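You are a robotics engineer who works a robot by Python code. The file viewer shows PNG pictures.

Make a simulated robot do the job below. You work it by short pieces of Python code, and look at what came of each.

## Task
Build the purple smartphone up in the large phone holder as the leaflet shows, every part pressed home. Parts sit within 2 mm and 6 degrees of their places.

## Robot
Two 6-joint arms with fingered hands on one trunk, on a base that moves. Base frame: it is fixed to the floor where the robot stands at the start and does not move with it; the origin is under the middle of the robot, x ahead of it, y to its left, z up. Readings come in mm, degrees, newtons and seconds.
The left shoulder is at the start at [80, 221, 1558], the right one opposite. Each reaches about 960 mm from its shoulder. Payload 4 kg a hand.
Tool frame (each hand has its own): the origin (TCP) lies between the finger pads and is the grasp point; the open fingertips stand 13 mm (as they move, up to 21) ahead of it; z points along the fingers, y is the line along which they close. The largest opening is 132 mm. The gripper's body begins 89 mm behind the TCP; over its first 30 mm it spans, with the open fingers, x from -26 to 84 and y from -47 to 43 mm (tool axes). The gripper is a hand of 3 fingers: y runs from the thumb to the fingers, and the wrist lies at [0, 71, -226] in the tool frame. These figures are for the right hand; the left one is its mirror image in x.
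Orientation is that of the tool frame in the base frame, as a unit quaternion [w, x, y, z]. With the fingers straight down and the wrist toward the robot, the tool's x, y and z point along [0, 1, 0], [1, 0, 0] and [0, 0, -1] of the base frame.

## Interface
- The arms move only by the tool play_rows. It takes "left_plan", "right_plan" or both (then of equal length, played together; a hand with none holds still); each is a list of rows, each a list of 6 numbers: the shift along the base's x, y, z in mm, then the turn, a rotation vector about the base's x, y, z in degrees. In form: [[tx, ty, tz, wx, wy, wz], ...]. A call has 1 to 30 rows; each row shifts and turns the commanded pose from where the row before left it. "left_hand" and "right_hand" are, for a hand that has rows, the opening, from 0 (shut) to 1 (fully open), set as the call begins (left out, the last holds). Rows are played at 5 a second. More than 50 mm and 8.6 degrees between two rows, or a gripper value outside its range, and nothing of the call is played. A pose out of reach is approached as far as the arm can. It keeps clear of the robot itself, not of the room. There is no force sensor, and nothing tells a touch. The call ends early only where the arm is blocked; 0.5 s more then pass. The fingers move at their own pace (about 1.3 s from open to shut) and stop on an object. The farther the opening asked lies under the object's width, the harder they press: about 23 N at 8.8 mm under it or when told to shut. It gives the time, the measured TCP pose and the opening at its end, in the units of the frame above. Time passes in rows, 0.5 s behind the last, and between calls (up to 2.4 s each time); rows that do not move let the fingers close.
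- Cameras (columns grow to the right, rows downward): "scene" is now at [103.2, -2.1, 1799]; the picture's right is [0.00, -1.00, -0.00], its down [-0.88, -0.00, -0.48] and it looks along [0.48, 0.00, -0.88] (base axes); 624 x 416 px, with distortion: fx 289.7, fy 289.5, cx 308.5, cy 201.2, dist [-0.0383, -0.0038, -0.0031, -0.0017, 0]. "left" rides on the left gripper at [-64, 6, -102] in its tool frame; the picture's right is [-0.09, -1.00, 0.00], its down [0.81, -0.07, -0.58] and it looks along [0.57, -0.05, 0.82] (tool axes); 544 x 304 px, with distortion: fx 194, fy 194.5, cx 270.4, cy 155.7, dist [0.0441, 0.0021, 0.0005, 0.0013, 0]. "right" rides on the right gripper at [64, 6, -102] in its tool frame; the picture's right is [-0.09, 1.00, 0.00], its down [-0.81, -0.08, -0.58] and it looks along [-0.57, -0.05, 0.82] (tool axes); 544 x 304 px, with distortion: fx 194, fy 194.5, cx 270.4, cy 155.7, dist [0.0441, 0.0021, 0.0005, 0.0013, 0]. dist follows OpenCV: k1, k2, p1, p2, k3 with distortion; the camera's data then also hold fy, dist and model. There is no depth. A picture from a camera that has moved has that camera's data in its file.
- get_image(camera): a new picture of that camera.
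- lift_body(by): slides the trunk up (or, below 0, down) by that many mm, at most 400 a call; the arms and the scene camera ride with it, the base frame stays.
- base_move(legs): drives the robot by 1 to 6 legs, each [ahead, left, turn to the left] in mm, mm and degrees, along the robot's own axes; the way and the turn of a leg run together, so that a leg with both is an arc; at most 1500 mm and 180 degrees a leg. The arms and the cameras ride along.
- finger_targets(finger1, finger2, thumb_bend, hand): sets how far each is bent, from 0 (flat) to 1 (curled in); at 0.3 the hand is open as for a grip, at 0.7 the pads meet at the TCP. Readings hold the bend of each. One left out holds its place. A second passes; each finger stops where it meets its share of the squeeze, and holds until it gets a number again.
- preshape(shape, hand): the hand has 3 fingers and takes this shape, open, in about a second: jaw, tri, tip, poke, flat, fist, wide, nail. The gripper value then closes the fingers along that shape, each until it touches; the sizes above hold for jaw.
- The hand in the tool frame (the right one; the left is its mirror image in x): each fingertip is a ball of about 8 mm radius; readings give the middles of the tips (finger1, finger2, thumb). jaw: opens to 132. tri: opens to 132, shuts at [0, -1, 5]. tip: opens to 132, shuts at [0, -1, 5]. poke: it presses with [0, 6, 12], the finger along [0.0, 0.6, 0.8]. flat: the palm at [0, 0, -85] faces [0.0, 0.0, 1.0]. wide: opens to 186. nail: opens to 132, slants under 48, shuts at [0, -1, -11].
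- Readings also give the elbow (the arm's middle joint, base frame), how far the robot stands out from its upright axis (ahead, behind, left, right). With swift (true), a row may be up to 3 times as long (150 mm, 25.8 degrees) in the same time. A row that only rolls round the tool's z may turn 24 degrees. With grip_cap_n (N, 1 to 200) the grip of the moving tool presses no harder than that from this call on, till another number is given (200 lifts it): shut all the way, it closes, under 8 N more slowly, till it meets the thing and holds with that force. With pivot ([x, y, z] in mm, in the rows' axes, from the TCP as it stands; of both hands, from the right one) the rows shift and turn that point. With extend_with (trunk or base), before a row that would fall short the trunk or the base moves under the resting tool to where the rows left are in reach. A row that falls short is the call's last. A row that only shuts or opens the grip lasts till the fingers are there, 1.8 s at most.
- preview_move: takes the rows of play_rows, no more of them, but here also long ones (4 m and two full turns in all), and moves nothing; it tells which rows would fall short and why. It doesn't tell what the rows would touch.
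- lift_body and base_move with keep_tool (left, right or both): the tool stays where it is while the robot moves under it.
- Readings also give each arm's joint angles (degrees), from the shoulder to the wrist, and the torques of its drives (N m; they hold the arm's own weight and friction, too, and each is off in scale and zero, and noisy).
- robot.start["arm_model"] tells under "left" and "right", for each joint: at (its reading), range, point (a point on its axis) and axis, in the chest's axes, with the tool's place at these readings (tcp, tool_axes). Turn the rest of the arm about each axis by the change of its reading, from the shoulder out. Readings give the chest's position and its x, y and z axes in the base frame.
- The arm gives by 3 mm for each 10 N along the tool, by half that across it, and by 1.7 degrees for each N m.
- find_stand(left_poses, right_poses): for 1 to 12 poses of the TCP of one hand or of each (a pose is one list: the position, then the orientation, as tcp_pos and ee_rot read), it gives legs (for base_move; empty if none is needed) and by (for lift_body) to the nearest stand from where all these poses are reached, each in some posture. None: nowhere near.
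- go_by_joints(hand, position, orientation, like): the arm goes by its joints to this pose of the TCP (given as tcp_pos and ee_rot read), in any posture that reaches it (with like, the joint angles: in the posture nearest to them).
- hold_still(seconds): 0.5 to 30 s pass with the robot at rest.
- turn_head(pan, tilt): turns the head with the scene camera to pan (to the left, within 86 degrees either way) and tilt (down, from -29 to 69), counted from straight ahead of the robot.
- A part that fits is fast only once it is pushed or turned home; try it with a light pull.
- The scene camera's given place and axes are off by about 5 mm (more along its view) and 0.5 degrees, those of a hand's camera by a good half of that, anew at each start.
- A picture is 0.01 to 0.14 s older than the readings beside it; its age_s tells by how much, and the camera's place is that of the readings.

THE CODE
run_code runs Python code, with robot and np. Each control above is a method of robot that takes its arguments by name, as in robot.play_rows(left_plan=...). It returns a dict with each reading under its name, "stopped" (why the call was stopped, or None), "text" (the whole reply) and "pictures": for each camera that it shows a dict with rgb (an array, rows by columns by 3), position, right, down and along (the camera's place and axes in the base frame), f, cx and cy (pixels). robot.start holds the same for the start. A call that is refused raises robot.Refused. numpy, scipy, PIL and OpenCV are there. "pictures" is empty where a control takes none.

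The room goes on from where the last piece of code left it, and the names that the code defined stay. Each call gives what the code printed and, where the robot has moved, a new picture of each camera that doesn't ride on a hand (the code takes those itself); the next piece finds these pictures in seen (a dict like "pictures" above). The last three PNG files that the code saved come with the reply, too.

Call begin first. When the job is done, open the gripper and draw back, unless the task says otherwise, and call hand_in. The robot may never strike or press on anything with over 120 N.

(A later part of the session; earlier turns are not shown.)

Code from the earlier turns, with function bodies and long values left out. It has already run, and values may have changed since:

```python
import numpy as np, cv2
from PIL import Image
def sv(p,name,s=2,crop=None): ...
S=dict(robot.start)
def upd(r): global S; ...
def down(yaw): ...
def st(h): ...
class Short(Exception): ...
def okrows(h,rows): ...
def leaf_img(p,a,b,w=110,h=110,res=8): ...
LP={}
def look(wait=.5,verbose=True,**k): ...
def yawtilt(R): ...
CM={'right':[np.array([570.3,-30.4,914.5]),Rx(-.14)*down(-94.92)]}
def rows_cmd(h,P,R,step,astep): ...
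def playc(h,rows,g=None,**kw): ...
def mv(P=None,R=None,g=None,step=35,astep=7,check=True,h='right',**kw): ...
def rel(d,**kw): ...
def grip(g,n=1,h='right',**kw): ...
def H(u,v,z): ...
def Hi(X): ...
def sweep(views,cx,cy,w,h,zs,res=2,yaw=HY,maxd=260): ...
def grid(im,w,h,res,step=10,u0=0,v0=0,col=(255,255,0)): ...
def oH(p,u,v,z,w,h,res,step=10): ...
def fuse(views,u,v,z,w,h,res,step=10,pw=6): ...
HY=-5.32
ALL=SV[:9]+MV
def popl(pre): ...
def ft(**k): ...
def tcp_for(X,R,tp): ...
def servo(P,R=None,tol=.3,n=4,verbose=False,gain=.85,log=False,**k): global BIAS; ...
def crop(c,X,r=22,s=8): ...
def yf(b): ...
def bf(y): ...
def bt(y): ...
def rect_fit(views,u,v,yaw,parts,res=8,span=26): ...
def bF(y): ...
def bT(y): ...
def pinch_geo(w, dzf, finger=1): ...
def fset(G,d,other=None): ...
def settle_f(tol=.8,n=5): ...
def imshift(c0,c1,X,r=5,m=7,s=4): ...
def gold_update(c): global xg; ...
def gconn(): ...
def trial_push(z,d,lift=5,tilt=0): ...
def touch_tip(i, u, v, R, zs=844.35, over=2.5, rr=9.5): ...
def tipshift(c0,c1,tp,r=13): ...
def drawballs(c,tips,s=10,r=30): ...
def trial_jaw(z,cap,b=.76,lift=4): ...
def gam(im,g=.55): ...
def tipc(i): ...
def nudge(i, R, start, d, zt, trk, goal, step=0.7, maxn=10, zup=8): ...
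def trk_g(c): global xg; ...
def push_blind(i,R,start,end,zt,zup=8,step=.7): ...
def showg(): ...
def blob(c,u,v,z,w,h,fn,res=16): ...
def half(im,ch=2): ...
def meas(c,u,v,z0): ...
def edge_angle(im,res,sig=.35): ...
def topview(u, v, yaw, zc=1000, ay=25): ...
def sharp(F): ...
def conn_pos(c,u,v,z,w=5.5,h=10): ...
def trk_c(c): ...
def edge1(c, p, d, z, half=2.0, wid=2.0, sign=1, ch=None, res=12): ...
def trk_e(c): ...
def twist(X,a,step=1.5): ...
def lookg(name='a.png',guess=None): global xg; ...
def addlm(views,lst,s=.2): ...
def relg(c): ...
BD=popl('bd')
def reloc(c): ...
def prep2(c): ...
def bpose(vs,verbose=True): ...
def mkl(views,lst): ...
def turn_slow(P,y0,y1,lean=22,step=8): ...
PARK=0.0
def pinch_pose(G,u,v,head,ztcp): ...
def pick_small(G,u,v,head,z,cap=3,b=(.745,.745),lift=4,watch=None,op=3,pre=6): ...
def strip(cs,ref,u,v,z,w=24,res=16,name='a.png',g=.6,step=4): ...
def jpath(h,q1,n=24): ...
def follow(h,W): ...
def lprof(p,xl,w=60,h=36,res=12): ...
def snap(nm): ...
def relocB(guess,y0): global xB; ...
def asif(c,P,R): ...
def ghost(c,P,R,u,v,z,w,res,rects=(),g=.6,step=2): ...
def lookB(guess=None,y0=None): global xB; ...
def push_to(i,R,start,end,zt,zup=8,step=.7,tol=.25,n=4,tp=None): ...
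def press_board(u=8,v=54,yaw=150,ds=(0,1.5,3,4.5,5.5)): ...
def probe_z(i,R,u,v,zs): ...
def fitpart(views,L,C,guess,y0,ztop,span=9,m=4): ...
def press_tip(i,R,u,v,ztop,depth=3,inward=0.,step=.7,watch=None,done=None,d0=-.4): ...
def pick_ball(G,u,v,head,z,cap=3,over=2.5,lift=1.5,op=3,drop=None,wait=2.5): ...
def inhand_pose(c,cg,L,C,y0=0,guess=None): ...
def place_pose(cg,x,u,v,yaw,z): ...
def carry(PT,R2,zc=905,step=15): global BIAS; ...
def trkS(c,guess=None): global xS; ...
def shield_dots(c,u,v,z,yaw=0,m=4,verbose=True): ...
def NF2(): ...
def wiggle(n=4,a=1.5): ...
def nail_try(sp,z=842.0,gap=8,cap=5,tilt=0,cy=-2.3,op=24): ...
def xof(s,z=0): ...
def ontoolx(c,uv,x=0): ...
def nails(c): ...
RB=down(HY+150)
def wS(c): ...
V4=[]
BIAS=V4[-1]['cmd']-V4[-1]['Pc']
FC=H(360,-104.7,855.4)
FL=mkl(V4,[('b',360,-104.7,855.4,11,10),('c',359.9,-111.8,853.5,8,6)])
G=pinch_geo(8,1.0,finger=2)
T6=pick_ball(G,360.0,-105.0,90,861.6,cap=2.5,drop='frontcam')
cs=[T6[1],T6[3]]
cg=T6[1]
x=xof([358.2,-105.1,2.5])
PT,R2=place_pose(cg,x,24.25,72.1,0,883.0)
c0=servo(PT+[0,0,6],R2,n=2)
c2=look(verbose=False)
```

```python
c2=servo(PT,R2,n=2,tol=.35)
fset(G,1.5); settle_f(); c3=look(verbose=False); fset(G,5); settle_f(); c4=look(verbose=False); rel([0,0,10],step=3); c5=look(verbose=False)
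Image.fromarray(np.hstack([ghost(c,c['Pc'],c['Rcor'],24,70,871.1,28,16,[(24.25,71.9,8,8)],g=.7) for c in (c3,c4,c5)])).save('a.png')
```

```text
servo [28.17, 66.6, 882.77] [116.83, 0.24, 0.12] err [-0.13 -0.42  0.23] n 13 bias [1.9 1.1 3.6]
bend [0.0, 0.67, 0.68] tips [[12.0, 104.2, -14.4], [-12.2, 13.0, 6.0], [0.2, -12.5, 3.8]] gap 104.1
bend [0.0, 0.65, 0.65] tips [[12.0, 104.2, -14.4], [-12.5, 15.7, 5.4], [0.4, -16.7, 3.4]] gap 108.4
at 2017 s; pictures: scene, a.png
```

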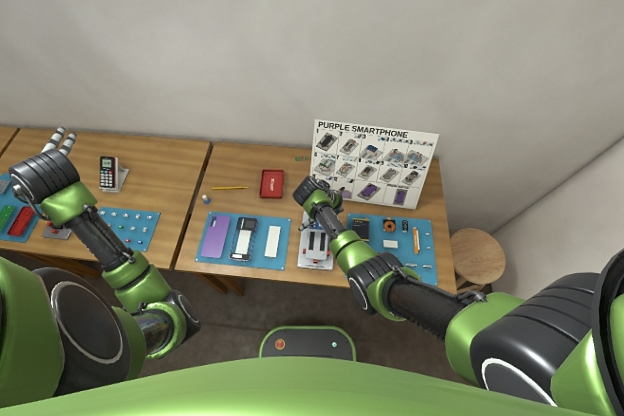

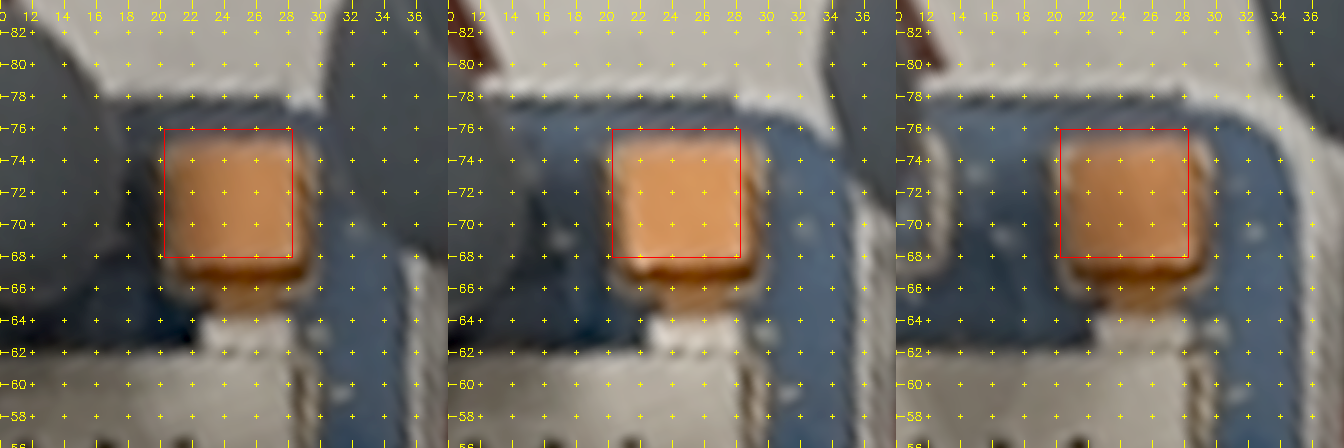

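```python
playc('right',[[0.]*6],grip_cap_n=200); rel([0,0,12]); ft(finger1=.67,finger2=0,thumb_bend=.3); settle_f()
def views2(u,v,z=900,ys=(120,150),back=14):
    out=[]
    for y in ys:
        R=down(HY+y); mv(tcp_for(H(u,v,z),R,[28,-8,0])+BIAS,R); out.append(look(verbose=False))
    return out
V5=views2(24,70); xF=fitpart(V5,FL,FC,H(24.7,71.4,871.1),2,871.1)
Image.fromarray(np.hstack([ghost(c,c['Pc'],c['Rcor'],24,69,871.1,24,20,[(24.25,71.9,8,8)],g=.7) for c in V5])).save('a.png')
```

```text
bend [0.47, 0.27, 0.31] tips [[12.1, 44.0, 12.3], [-11.7, 78.2, 1.0], [0.5, -73.4, 5.3]] gap 102.1
findobj 0.87 -1 [ 25.   71.6 871.1]
objfit n 3 centre [ 25.    71.4  871.68] rot(u,v,z) [ 0.   -0.    3.55] rms 0.15
at 2025 s; pictures: scene, a.png
```

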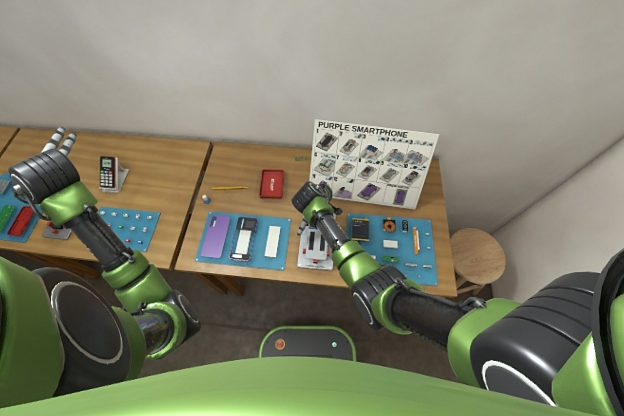

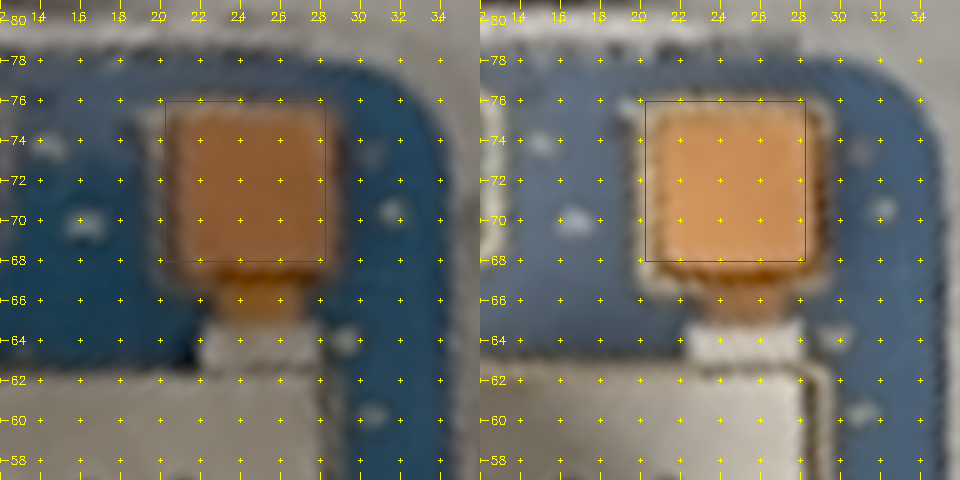

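```python
settle_f(); print(S['right_fingertips'])
def wF(c): return np.round([edge1(c,(28,63.7),(1,0),869.6,half=1.5,wid=1.5,sign=-1)[0]],2)
out=press_tip(0,RB,24.3,71.3,871.3,depth=1.5,step=.6,watch=wF)
V5=views2(24,70); xF=fitpart(V5,FL,FC,H(24.5,71.7,871.1),2,871.1); bpose(V5); shield_dots(V5[1],14.7,52.5,869.9,0,m=2)
Image.fromarray(np.hstack([ghost(c,c['Pc'],c['Rcor'],24,69,871.1,24,14,[(24.25,71.9,8,8)],g=.7) for c in [out[0],out[-1]]+V5])).save('a.png')
```

```text
[[12.4, 13.3, 4.9], [-11.9, 103.6, -13.9], [-0.2, -74.9, 4.0]]
servo [20.53, 88.71, 887.07] [150.12, 0.3, -0.25] err [ 0.1  -0.04  0.23] n 10 bias [2.7 1.6 3.7]
  before [28.25]
 d -0.4 [-0.07  0.03  0.85] 10 F 0.4 [12.4, 13.3, 4.9] [28.17]
 d 0.2 [-0.09  0.16  0.29] 9 F 0.2 [12.4, 13.3, 4.9] [28.17]
 d 0.8 [-0.02  0.17 -0.33] 10 F 0.1 [12.4, 13.3, 4.9] [28.58]
 d 1.4 [-0.04  0.27 -0.61] 10 F 0.2 [12.4, 13.3, 4.9] [28.42]
findobj 0.87 5 [ 24.5  71.9 871.1]
objfit n 4 centre [ 24.36  72.38 870.07] rot(u,v,z) [-0.    0.    0.98] rms 0.31
objfit n 1 centre [  0.32  54.68 868.03] rot(u,v,z) [-0.    0.   -0.19] rms 0.0
shield [14.76 52.43  1.27] n 8 scale 0.996
at 2037 s; pictures: scene, a.png
```

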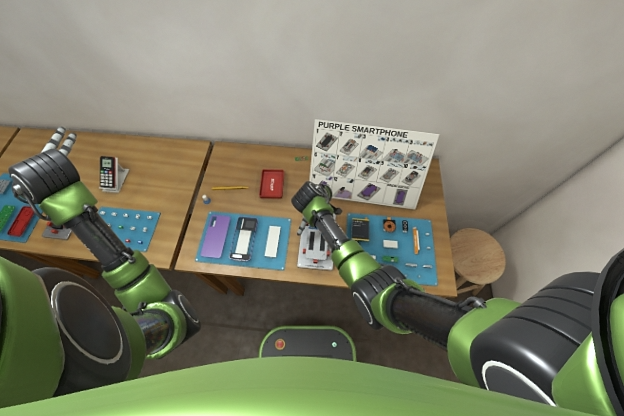

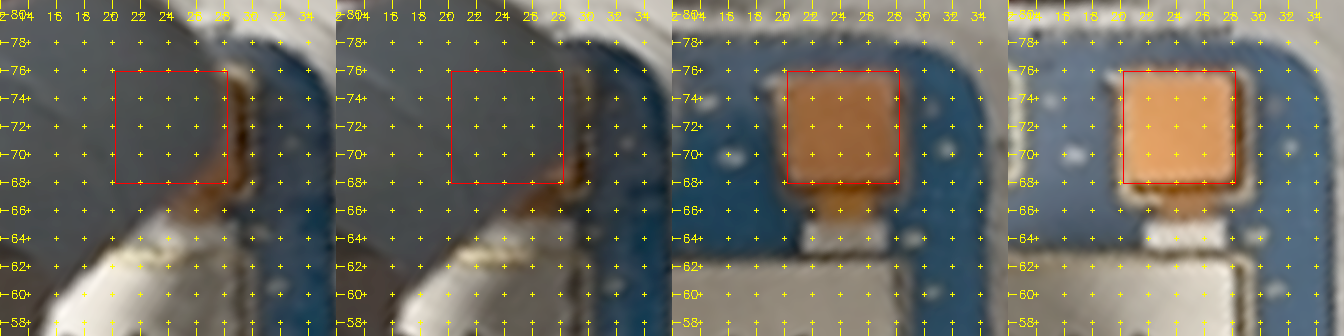

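```python
addlm(V5,[('fcam',24.25,70,871.1,11,14)]); BD.pop('bdFront',None); print(BD.keys())
mv(H(20,60,912)); G=pinch_geo(7,1.2,finger=1); print(G); fset(G,5,PARK)
mv(H(180,-100,905),HY+140,step=35); settle_f(); V4=[]
for y in (115,150):
    try:
        R=down(HY+y); mv(tcp_for(H(180,-105,880),R,[14,0,0])+BIAS,R); V4.append(look(verbose=False)); print(V4[-1]['nfid'],(V4[-1]['cmd']-V4[-1]['Pc']).round(2))
    except Short as e: print(e)
BIAS=V4[-1]['cmd']-V4[-1]['Pc']; VB=V4+ALL; st('right')
print('top',sweep(VB,*H(180.2,-104.8,0)[:2],12,6,np.arange(853,859,.2),res=4))
Image.fromarray(np.hstack([grid(gam(oH(c,180,-105,855.3,24,24,26,0),.6),24,24,26,2,180,-105) for c in V4])).save('a.png'); sv(V4[-1],'b.png',2)
```

```text
dict_keys(['bdChip1', 'bdChip2', 'bdEar', 'bdDots2', 'bdShR'])
{'skew': np.float64(30.510103090626632), 'yF': np.float64(9.681872751984379), 'yT': np.float64(-10.681872751984379), 'cen': array([ 6.20751376, -0.14785354]), 'f': 1}
bend [0.66, 0.0, 0.65] tips [[12.0, 14.0, 4.8], [-11.9, 103.6, -13.9], [0.1, -18.3, 3.2]] gap 19.9
12 [1.99 0.99 3.58]
12 [2.38 0.68 3.76]
right t 2045.6 [ 505.7 -192.4  879. ] rv [ -0.8  -1.8 146.3] gap 19.3 J [-15.4, -20.1, 0.0, 97.0, -36.3, -53.2, -114.1] chestz 1586.3
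top (np.float64(855.4000000000005), 8, 0.98)
at 2046 s; pictures: scene, a.png, b.png
```

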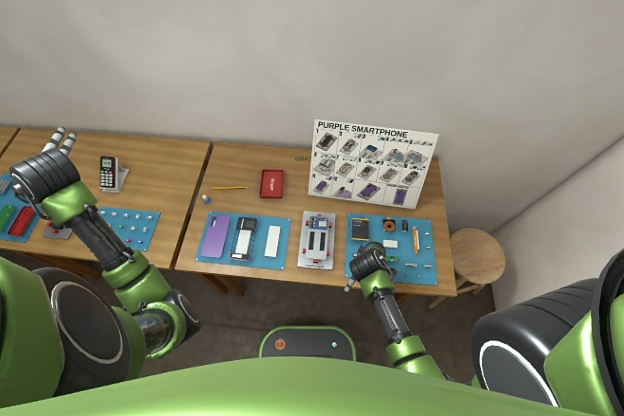

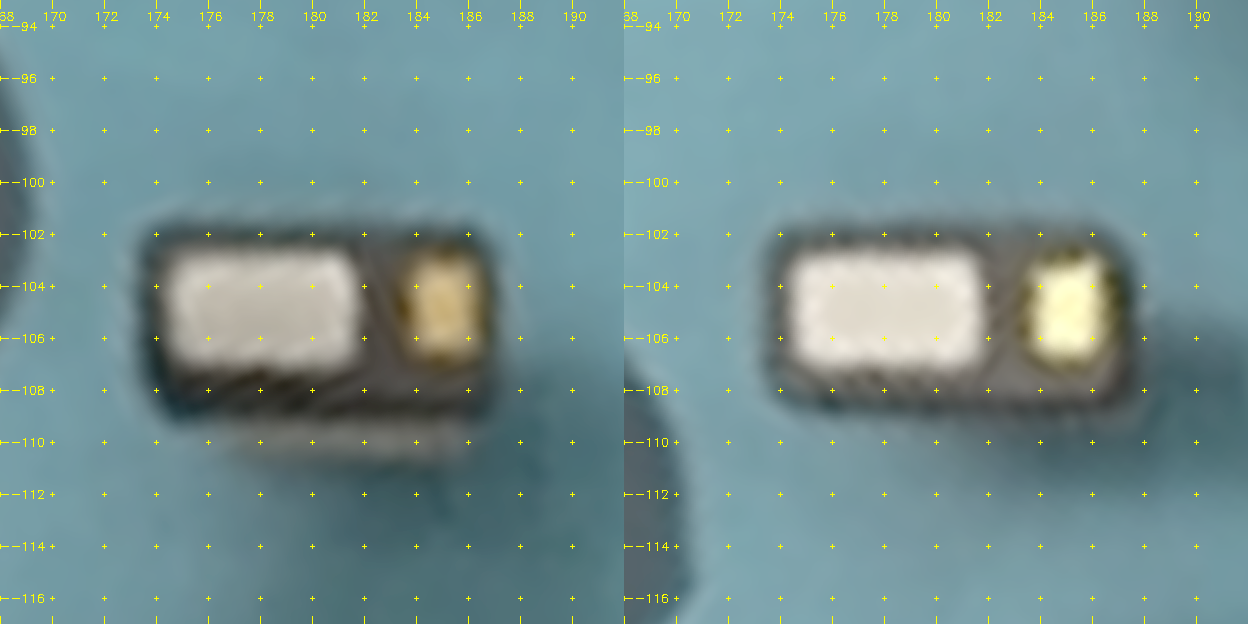

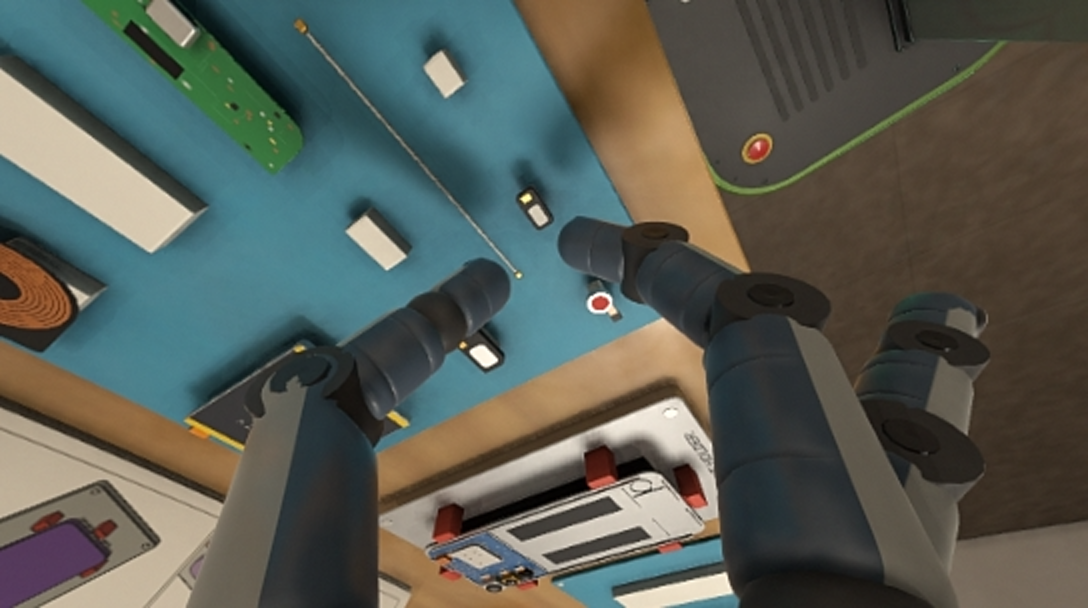

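```python
EC=H(180.2,-104.85,855.3); EL=mkl(V4,[('m',178.2,-104.85,855.3,10,7),('g',184.8,-104.85,855.3,5,6)])
T6=pick_ball(G,180.2,-104.85,180,861.4,cap=2.5,drop='ear'); cs=[T6[0],T6[1],T6[3]]
for k in range(1): wiggle(4); cs.append(look(verbose=False)); print(S['right_fingertips'],Hi(cs[-1]['Pc']).round(2))
rel([0,0,3],step=1.5,check=False); cs.append(look(verbose=False))
strip(cs,T6[1],180,-105,855.3,20,15,step=2)
```

```text
bend [0.67, 0.0, 0.67] tips [[11.2, 12.9, 4.9], [-11.9, 103.6, -13.9], [-0.1, -14.3, 4.2]] gap 14.0
servo [174.94, -101.56, 876.22] [149.85, 0.23, -0.31] err [-0.25  0.19 -0.82] n 12 bias [2.6 0.9 2.9]
servo [174.28, -102.11, 864.38] [149.72, 0.02, -0.25] err [ 0.24 -0.52  0.02] n 13 bias [2.5 1.3 3.4]
servo [174.8, -102.22, 860.85] [149.6, -0.23, 0.1] err [ 0.39 -0.01  0.55] n 12 bias [2.5 1.4 3.2]
bend [0.69, 0.0, 0.69] tips [[11.5, 9.2, 5.2], [-11.9, 105.1, -14.6], [0.1, -11.4, 4.2]] gap 8.7
P [ 174.78 -101.83  861.4 ] [[174.8, -102.22, 860.85], [174.78, -102.37, 861.04], [174.94, -102.47, 862.13], [174.94, -102.42, 862.09]] [[11.3, 9.3, 6.3], [-11.9, 105.1, -14.6], [0.0, -9.6, 3.9]] [[11.3, 9.3, 6.3], [-11.9, 105.1, -14.6], [0.0, -9.6, 3.9]]
[[11.3, 9.3, 6.3], [-11.9, 105.1, -14.6], [0.0, -9.6, 3.9]] [ 174.51 -102.34  862.06]
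at 2070 s; pictures: scene, a.png
```

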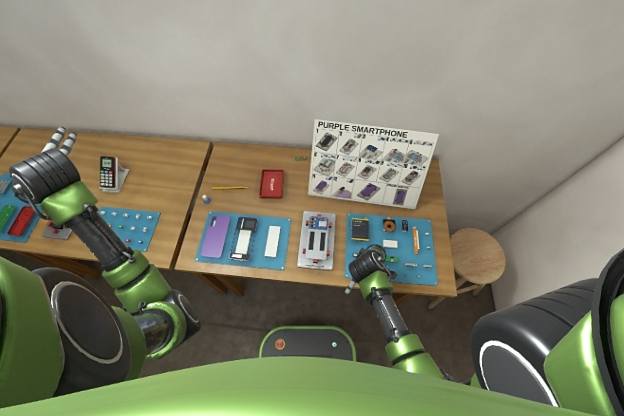

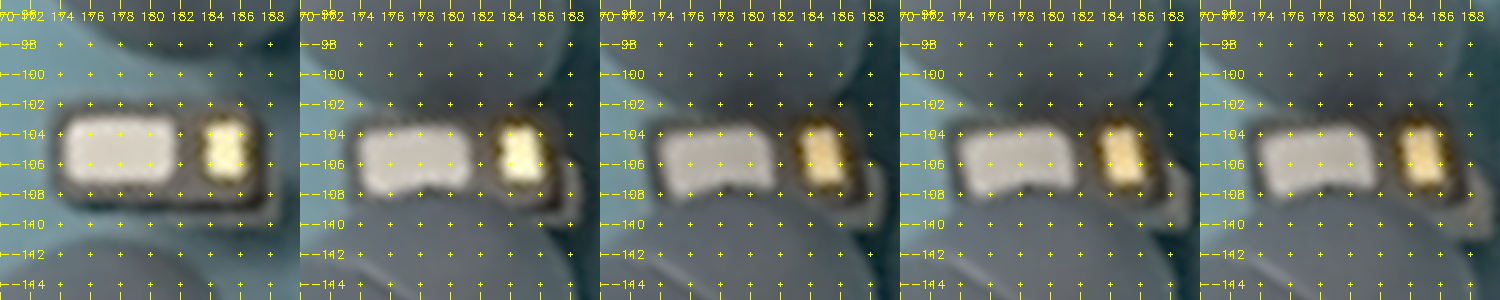

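```python
cg=T6[1]; x=xof([179.8,-105.4,3.5]); popl('bdEar')
PT,R2=place_pose(cg,x,4.25,72.9,0,884.2); print(Hi(PT),yawtilt(R2)-[HY,0,0])
c=carry(PT,R2,zc=900,step=15); print(S['right_fingertips'])
mv(PT+BIAS+[0,0,6],R2,step=4); c0=servo(PT+[0,0,6],R2,n=2)
mv(PT+BIAS+[0,0,1.5],R2,step=2,check=False); c1=servo(PT+[0,0,1.5],R2,n=1); mv(PT+BIAS,R2,step=1,check=False); c2=servo(PT,R2,n=2,tol=.35); print(S['right_fingertips'])
strip([cs[-1],c0,c2],cg,180,-105,855.3,20,18,step=2)
Image.fromarray(ghost(c2,c2['Pc'],c2['Rcor'],4,72,c2['Pc'][2]-6.1,30,20,[(4.25,72.9,14,7)],g=.7)).save('b.png')
```

```text
[ -0.57078228  76.2326665  884.2       ] [146.10482101   0.           0.        ]
[[11.7, 7.9, 5.9], [-11.9, 105.1, -14.6], [0.0, -9.6, 3.9]]
servo [-0.71, 76.31, 889.39] [146.06, 0.25, 0.08] err [-0.09 -0.13  0.81] n 12 bias [1.8 0.9 3.6]
servo [-0.27, 75.98, 886.03] [146.23, 0.14, -0.27] err [ 0.28  0.27 -0.33] n 12 bias [2.  1.  3.4]
servo [-0.42, 76.49, 883.97] [146.07, 0.15, -0.08] err [-0.24  0.17  0.23] n 12 bias [1.8 1.1 3.9]
[[12.4, 8.4, 4.8], [-11.9, 105.1, -14.6], [-0.6, -9.3, 5.1]]
at 2086 s; pictures: scene, a.png, b.png
```

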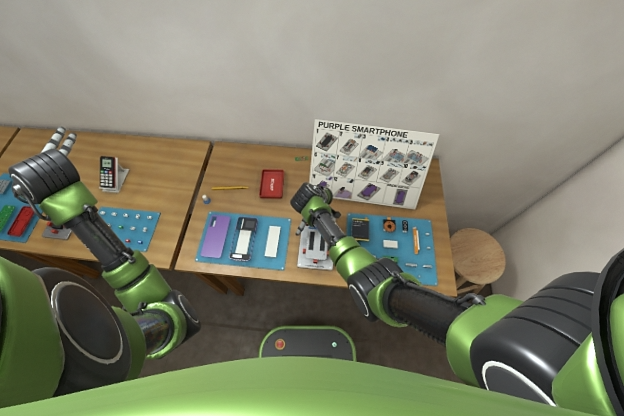

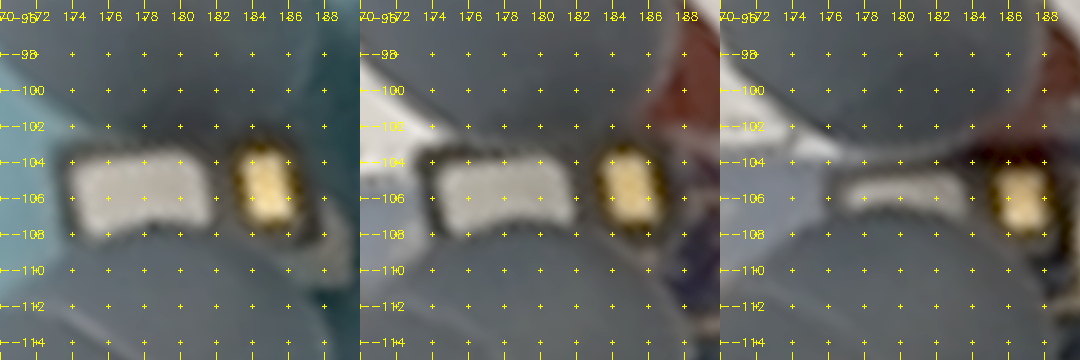

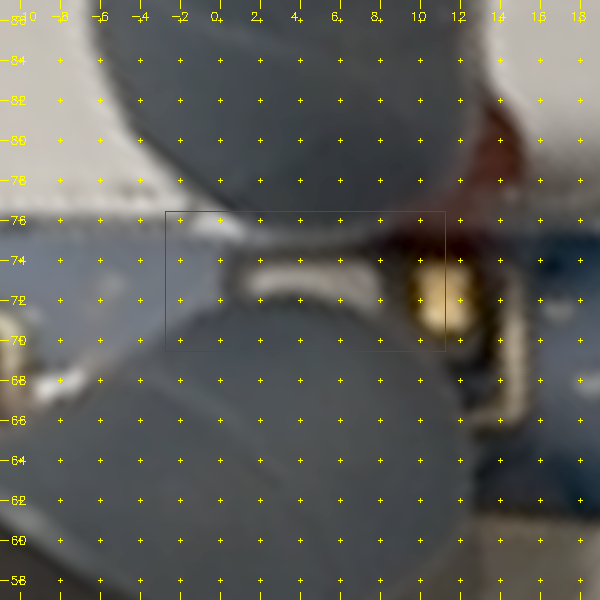

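```python
fset(G,3); settle_f(); playc('right',[[0.]*6],grip_cap_n=200); rel([0,0,22],step=5); ft(finger1=.67,finger2=0,thumb_bend=.3); settle_f()
V5=views2(4,72); xE=fitpart(V5,EL,EC,H(4.25,73.5,871.1),0,871.1)
Image.fromarray(np.hstack([ghost(c,c['Pc'],c['Rcor'],4,72,871.1,26,22,[(4.25,72.9,14,7)],g=.7) for c in V5])).save('a.png')
```

```text
bend [0.68, 0.0, 0.69] tips [[11.9, 11.4, 5.4], [-11.9, 105.1, -14.6], [0.0, -12.1, 5.0]] gap 10.3
bend [0.67, 0.0, 0.3] tips [[11.7, 12.9, 3.9], [-12.4, 104.2, -12.8], [-0.5, -75.1, 5.1]] gap 72.4
findobj 0.99 3 [  4.   74.2 871.1]
objfit n 4 centre [  3.94  74.16 871.13] rot(u,v,z) [-0.    0.    2.88] rms 0.03
at 2097 s; pictures: scene, a.png
```

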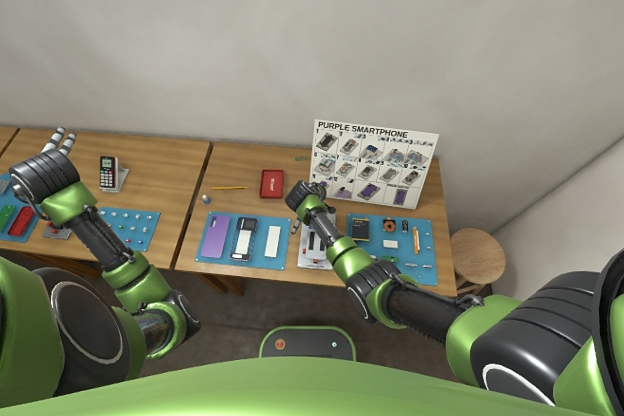

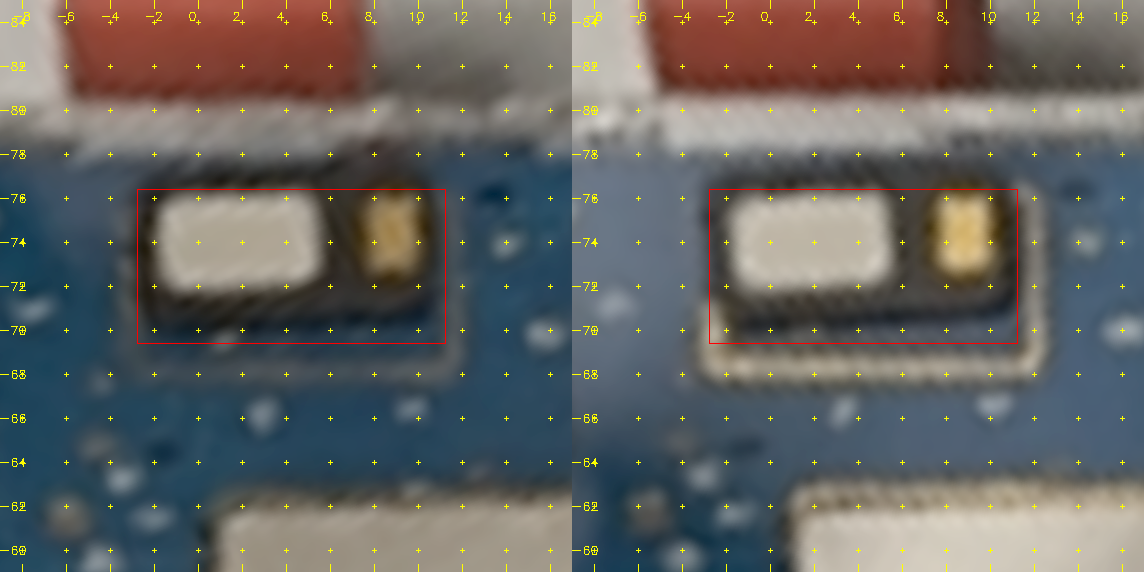

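```python
out=press_tip(0,RB,3.6,73.4,871.1,depth=1.5,step=.6)
V5=views2(4,72); xE=fitpart(V5,EL,EC,H(4.25,73.5,871.1),0,871.1); bpose(V5); shield_dots(V5[1],14.7,52.5,869.9,0,m=2)
Image.fromarray(np.hstack([ghost(c,c['Pc'],c['Rcor'],4,72,871.1,24,14,[(4.25,72.9,14,7)],g=.7) for c in [out[0],out[-1]]+V5])).save('a.png')
```

```text
servo [-0.36, 90.3, 887.31] [150.07, -0.24, 0.34] err [ 0.27 -0.05 -0.21] n 9 bias [2.  1.2 3.8]
 d -0.4 [ 0.05 -0.34  0.67] 9 F -1.1 [11.7, 12.9, 3.9] None
 d 0.2 [ 0.09 -0.43 -0.43] 9 F -0.0 [11.7, 12.9, 3.9] None
 d 0.8 [ 0.19 -0.35 -0.64] 9 F -0.3 [11.7, 12.9, 3.9] None
 d 1.4 [ 0.16 -0.29 -0.62] 9 F 1.0 [11.7, 12.9, 3.9] None
findobj 0.99 6 [  4.3  73.  871.1]
objfit n 4 centre [  4.22  73.06 870.49] rot(u,v,z) [ 0.  -0.   3.4] rms 0.03
objfit n 1 centre [  0.27  54.82 868.04] rot(u,v,z) [0.   0.   0.12] rms 0.0
shield [14.67 52.44  1.52] n 8 scale 1.0
at 2108 s; pictures: scene, a.png
```

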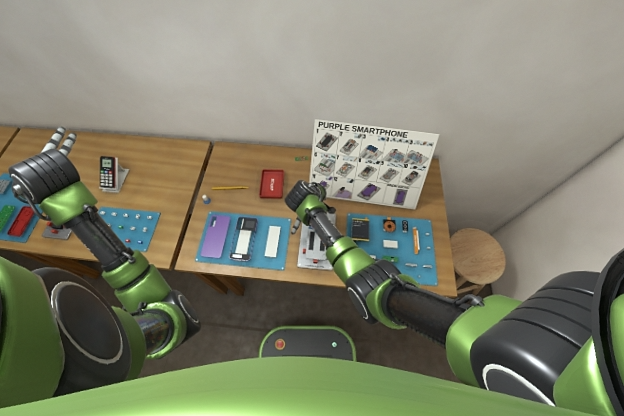

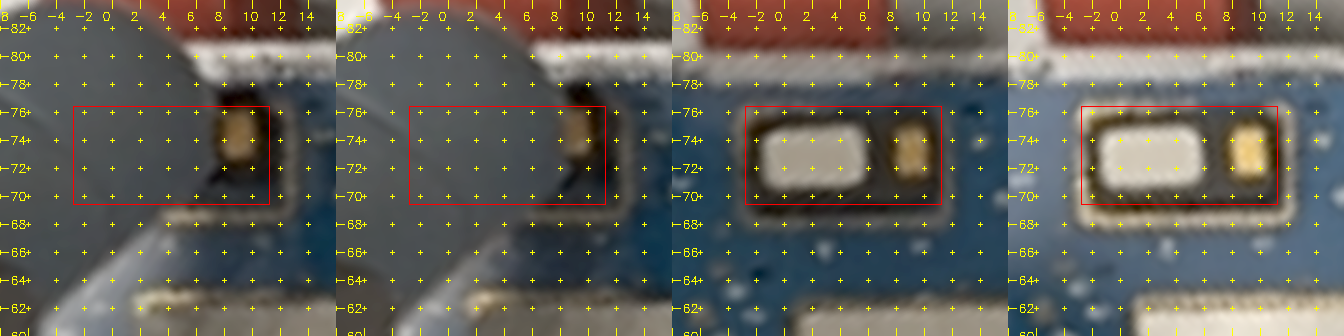

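```python
addlm(V5,[('earp',4.2,73.0,870.7,15,8)]); BD.pop('bdEar',None)
V6=views2(0,-68,z=900,ys=(120,150,175))+views2(22,-68,z=892,ys=(120,150))+views2(-22,-68,z=892,ys=(120,150))
print([c['nfid'] for c in V6])
Image.fromarray(grid(gam(fuse(V6,0,-66,867.5,90,44,16,0),1.2),90,44,16,5,0,-66)).save('a.png')
Image.fromarray(leaf_img(*LP['6'],80,60,14)).save('b.png'); Image.fromarray(leaf_img(*LP['7'],90,70,13)).save('c.png')
```

```text
[21, 20, 20, 21, 14, 20, 22]
at 2123 s; pictures: scene, a.png, b.png, c.png
```

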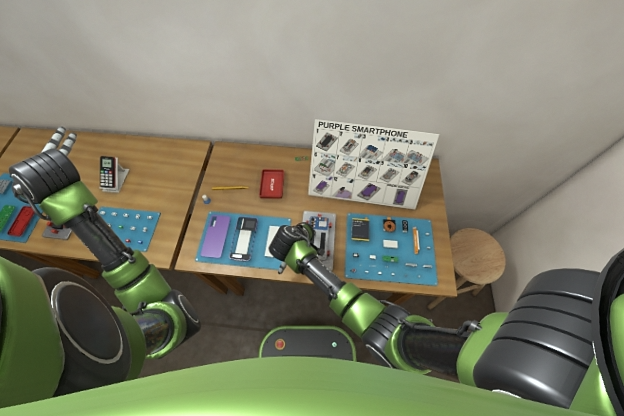

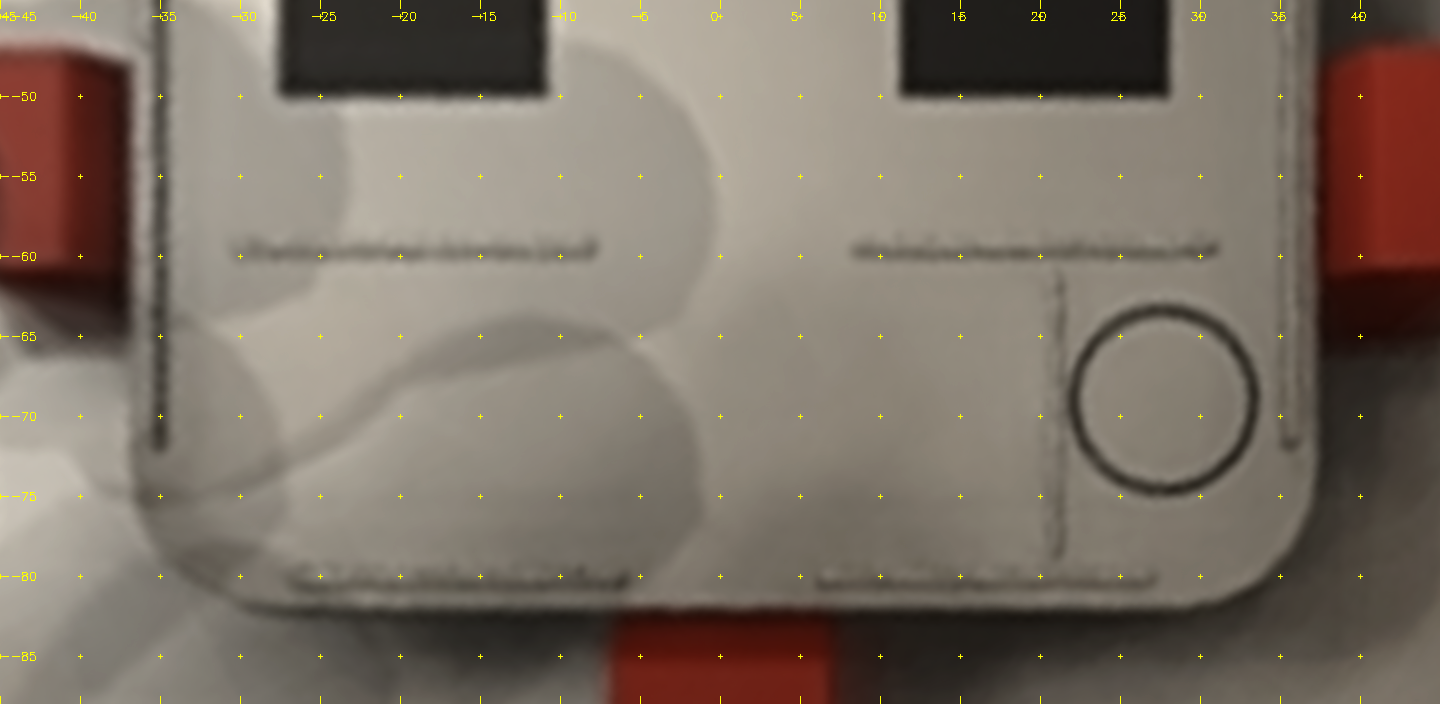

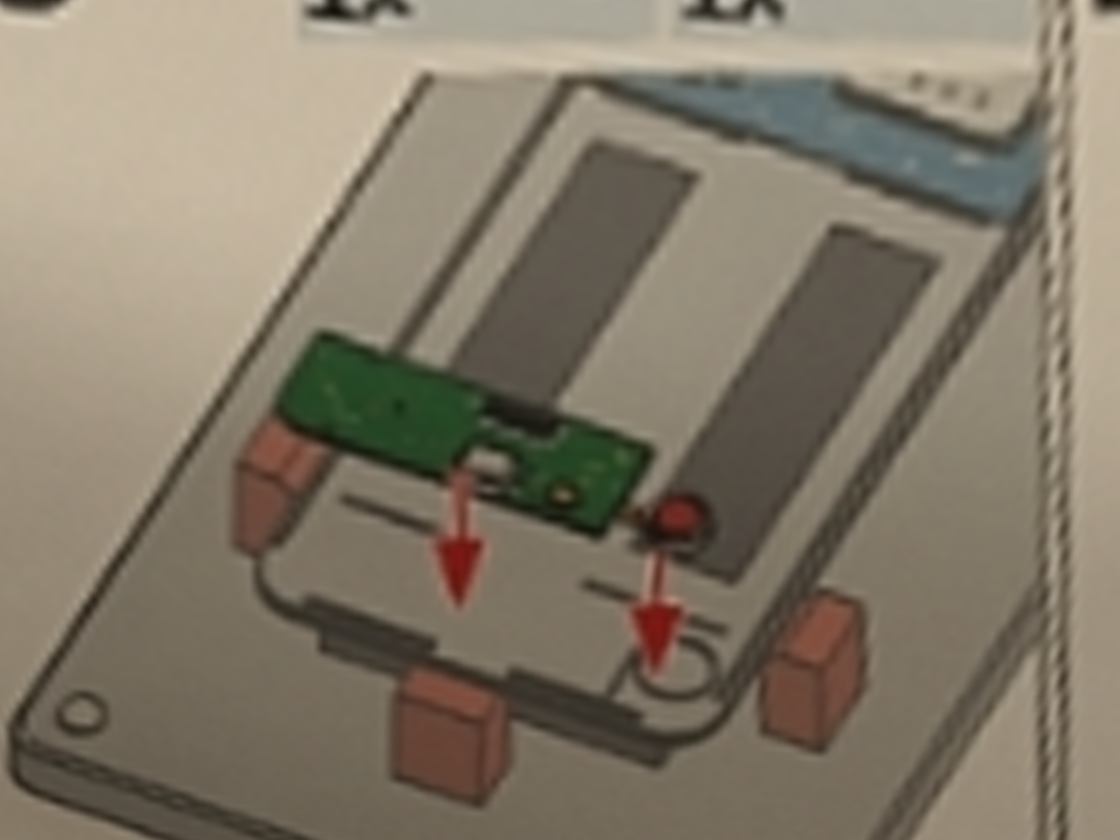

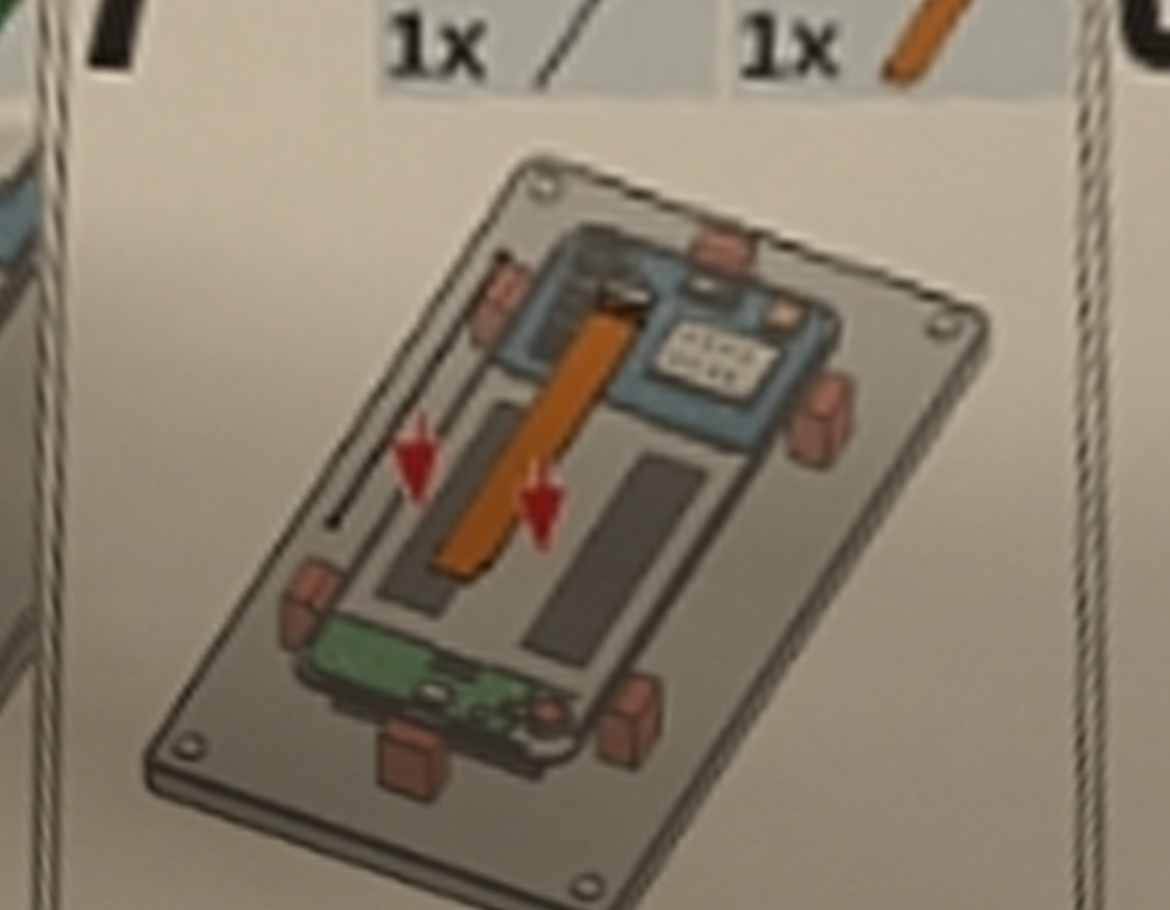

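```python
mv(H(20,-60,915)); G=pinch_geo(19,1.0,finger=1); print(G); fset(G,6,PARK)
mv(H(255,-50,905),HY+140,step=35); settle_f(); V4=[]
for (u,y) in ((250,120),(250,150),(272,150),(272,120)):
    try:
        R=down(HY+y); mv(tcp_for(H(u,-52,882),R,[14,0,0])+BIAS,R); V4.append(look(verbose=False)); print(V4[-1]['nfid'],(V4[-1]['cmd']-V4[-1]['Pc']).round(2))
    except Short as e: print(e)
BIAS=V4[-1]['cmd']-V4[-1]['Pc']; VB=V4+ALL; st('right')
print('top',sweep(VB,*H(247,-52,0)[:2],16,14,np.arange(851,859,.2),res=4),'usb',sweep(VB,*H(268,-57,0)[:2],9,7,np.arange(851,859,.2),res=4))
Image.fromarray(np.vstack([grid(gam(oH(c,262,-52,853.5,66,28,20,0),.7),66,28,20,2,262,-52) for c in (V4[0],V4[2])])).save('a.png'); sv(V4[-1],'b.png',2)
```

```text
{'skew': np.float64(19.634542164149046), 'yF': np.float64(16.317866521776708), 'yT': np.float64(-17.317866521776708), 'cen': array([ 6.1407435 , -0.10549909]), 'f': 1}
bend [0.61, 0.0, 0.61] tips [[11.7, 21.9, 5.3], [-12.4, 104.2, -12.8], [-0.3, -25.6, 5.2]] gap 34.8
12 [1.88 1.09 3.14]
11 [1.46 1.83 2.88]
10 [1.15 1.8  3.7 ]
14 [1.7  1.9  3.56]
right t 2135.2 [ 555.8 -297.   882.9] rv [ -1.1  -1.3 116.2] gap 33.2 J [2.9, -10.4, 0.0, 89.7, -38.9, -62.2, -105.0] chestz 1585.3
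top (np.float64(853.4000000000005), 15, 0.63) usb (np.float64(856.0000000000011), 15, 0.87)
at 2135 s; pictures: scene, a.png, b.png
```

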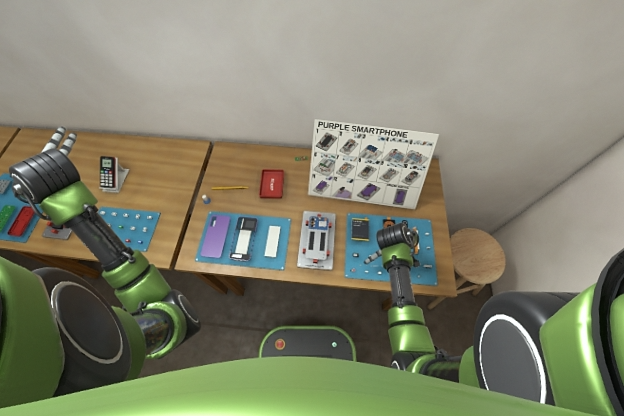

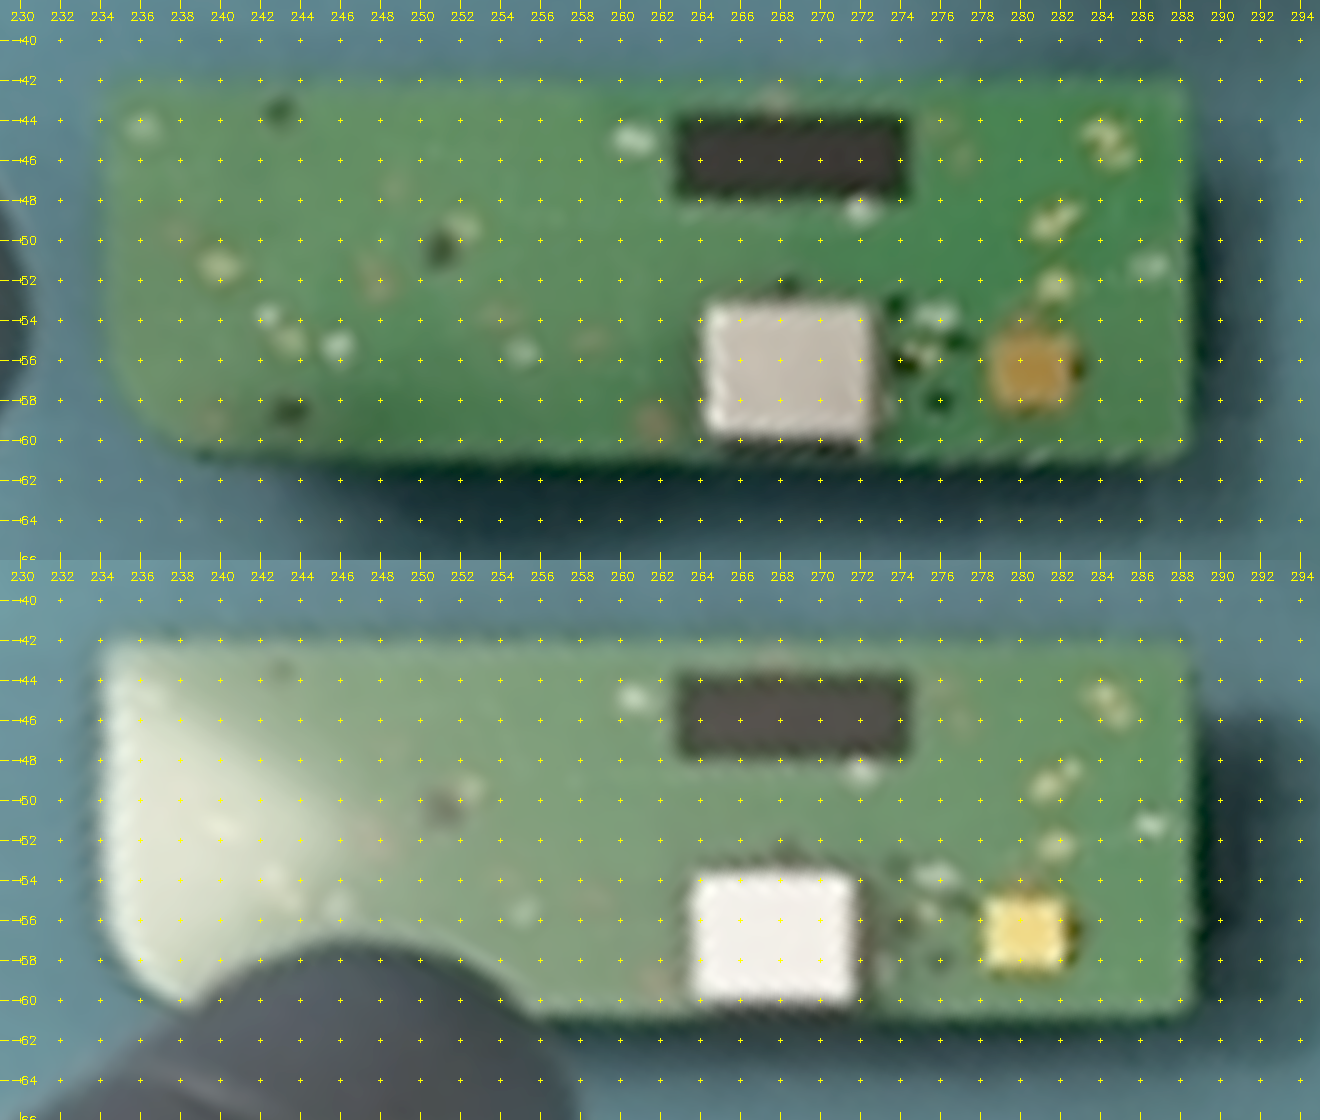

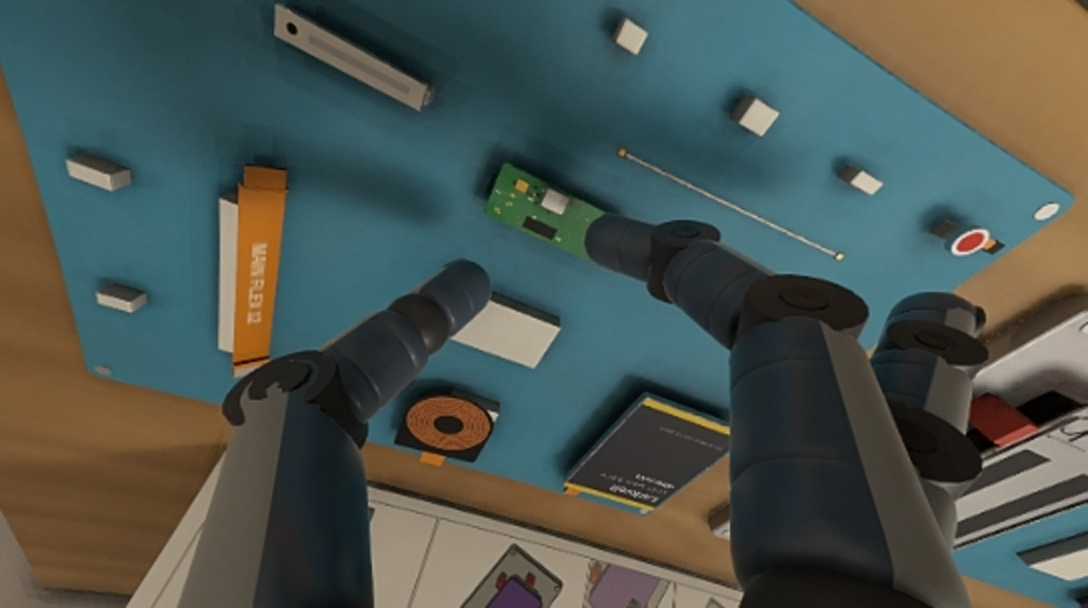

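```python
UC=H(261.3,-51.45,853.4); UL=mkl(V4,[('con',268.7,-46,853.4,16,7),('r',283,-49,853.4,9,10),('l',244,-53,853.4,14,12),('mid',255,-51,853.4,12,12)])
mv(CM['right'][0]+[0,0,15]); upd(robot.preshape(shape='nail',hand='right')); grip(19/132,2,grip_cap_n=200); settle_f(); print(S['right_fingertips'])
R=down(HY+180); P=tcp_for(H(267.3,-51.45,848.7),R,[0,-2.0,0]); print(Hi(P))
print(okrows('right',rows_cmd('right',P+BIAS+[0,0,25],R,30,8))); print(okrows('right',rows_cmd('right',P+BIAS,R,30,8)))
```

```text
[[11.5, 17.1, -11.1], [-11.9, 17.8, -11.8], [-0.3, -18.3, -11.7]]
[267.3  -53.45 848.7 ]
(False, 'right hand would fall short: row 7, 8 (row 7: joint 6 at its end (1 is at the shoulder); short by 3.0 mm and 7.0 degrees; another posture of the arm reaches the last pose; with extend_with the robot looks for a place from which the rows are in reach)\nright fingertips at the last pose, as now bent (base frame): [[524.0, -307.0, 885.0], [524.0, -283.0, 886.0], [559.0, -297.0, 887.0]]')
(False, 'right hand would fall short: row 7, 8 (row 7: joint 6 at its end (1 is at the shoulder); short by 5.0 mm and 6.0 degrees; another posture of the arm reaches the last pose; with extend_with the robot looks for a place from which the rows are in reach)\nright fingertips at the last pose, as now bent (base frame): [[524.0, -307.0, 860.0], [524.0, -283.0, 860.0], [559.0, -297.0, 861.0]]')
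at 2140 s; pictures: scene
```

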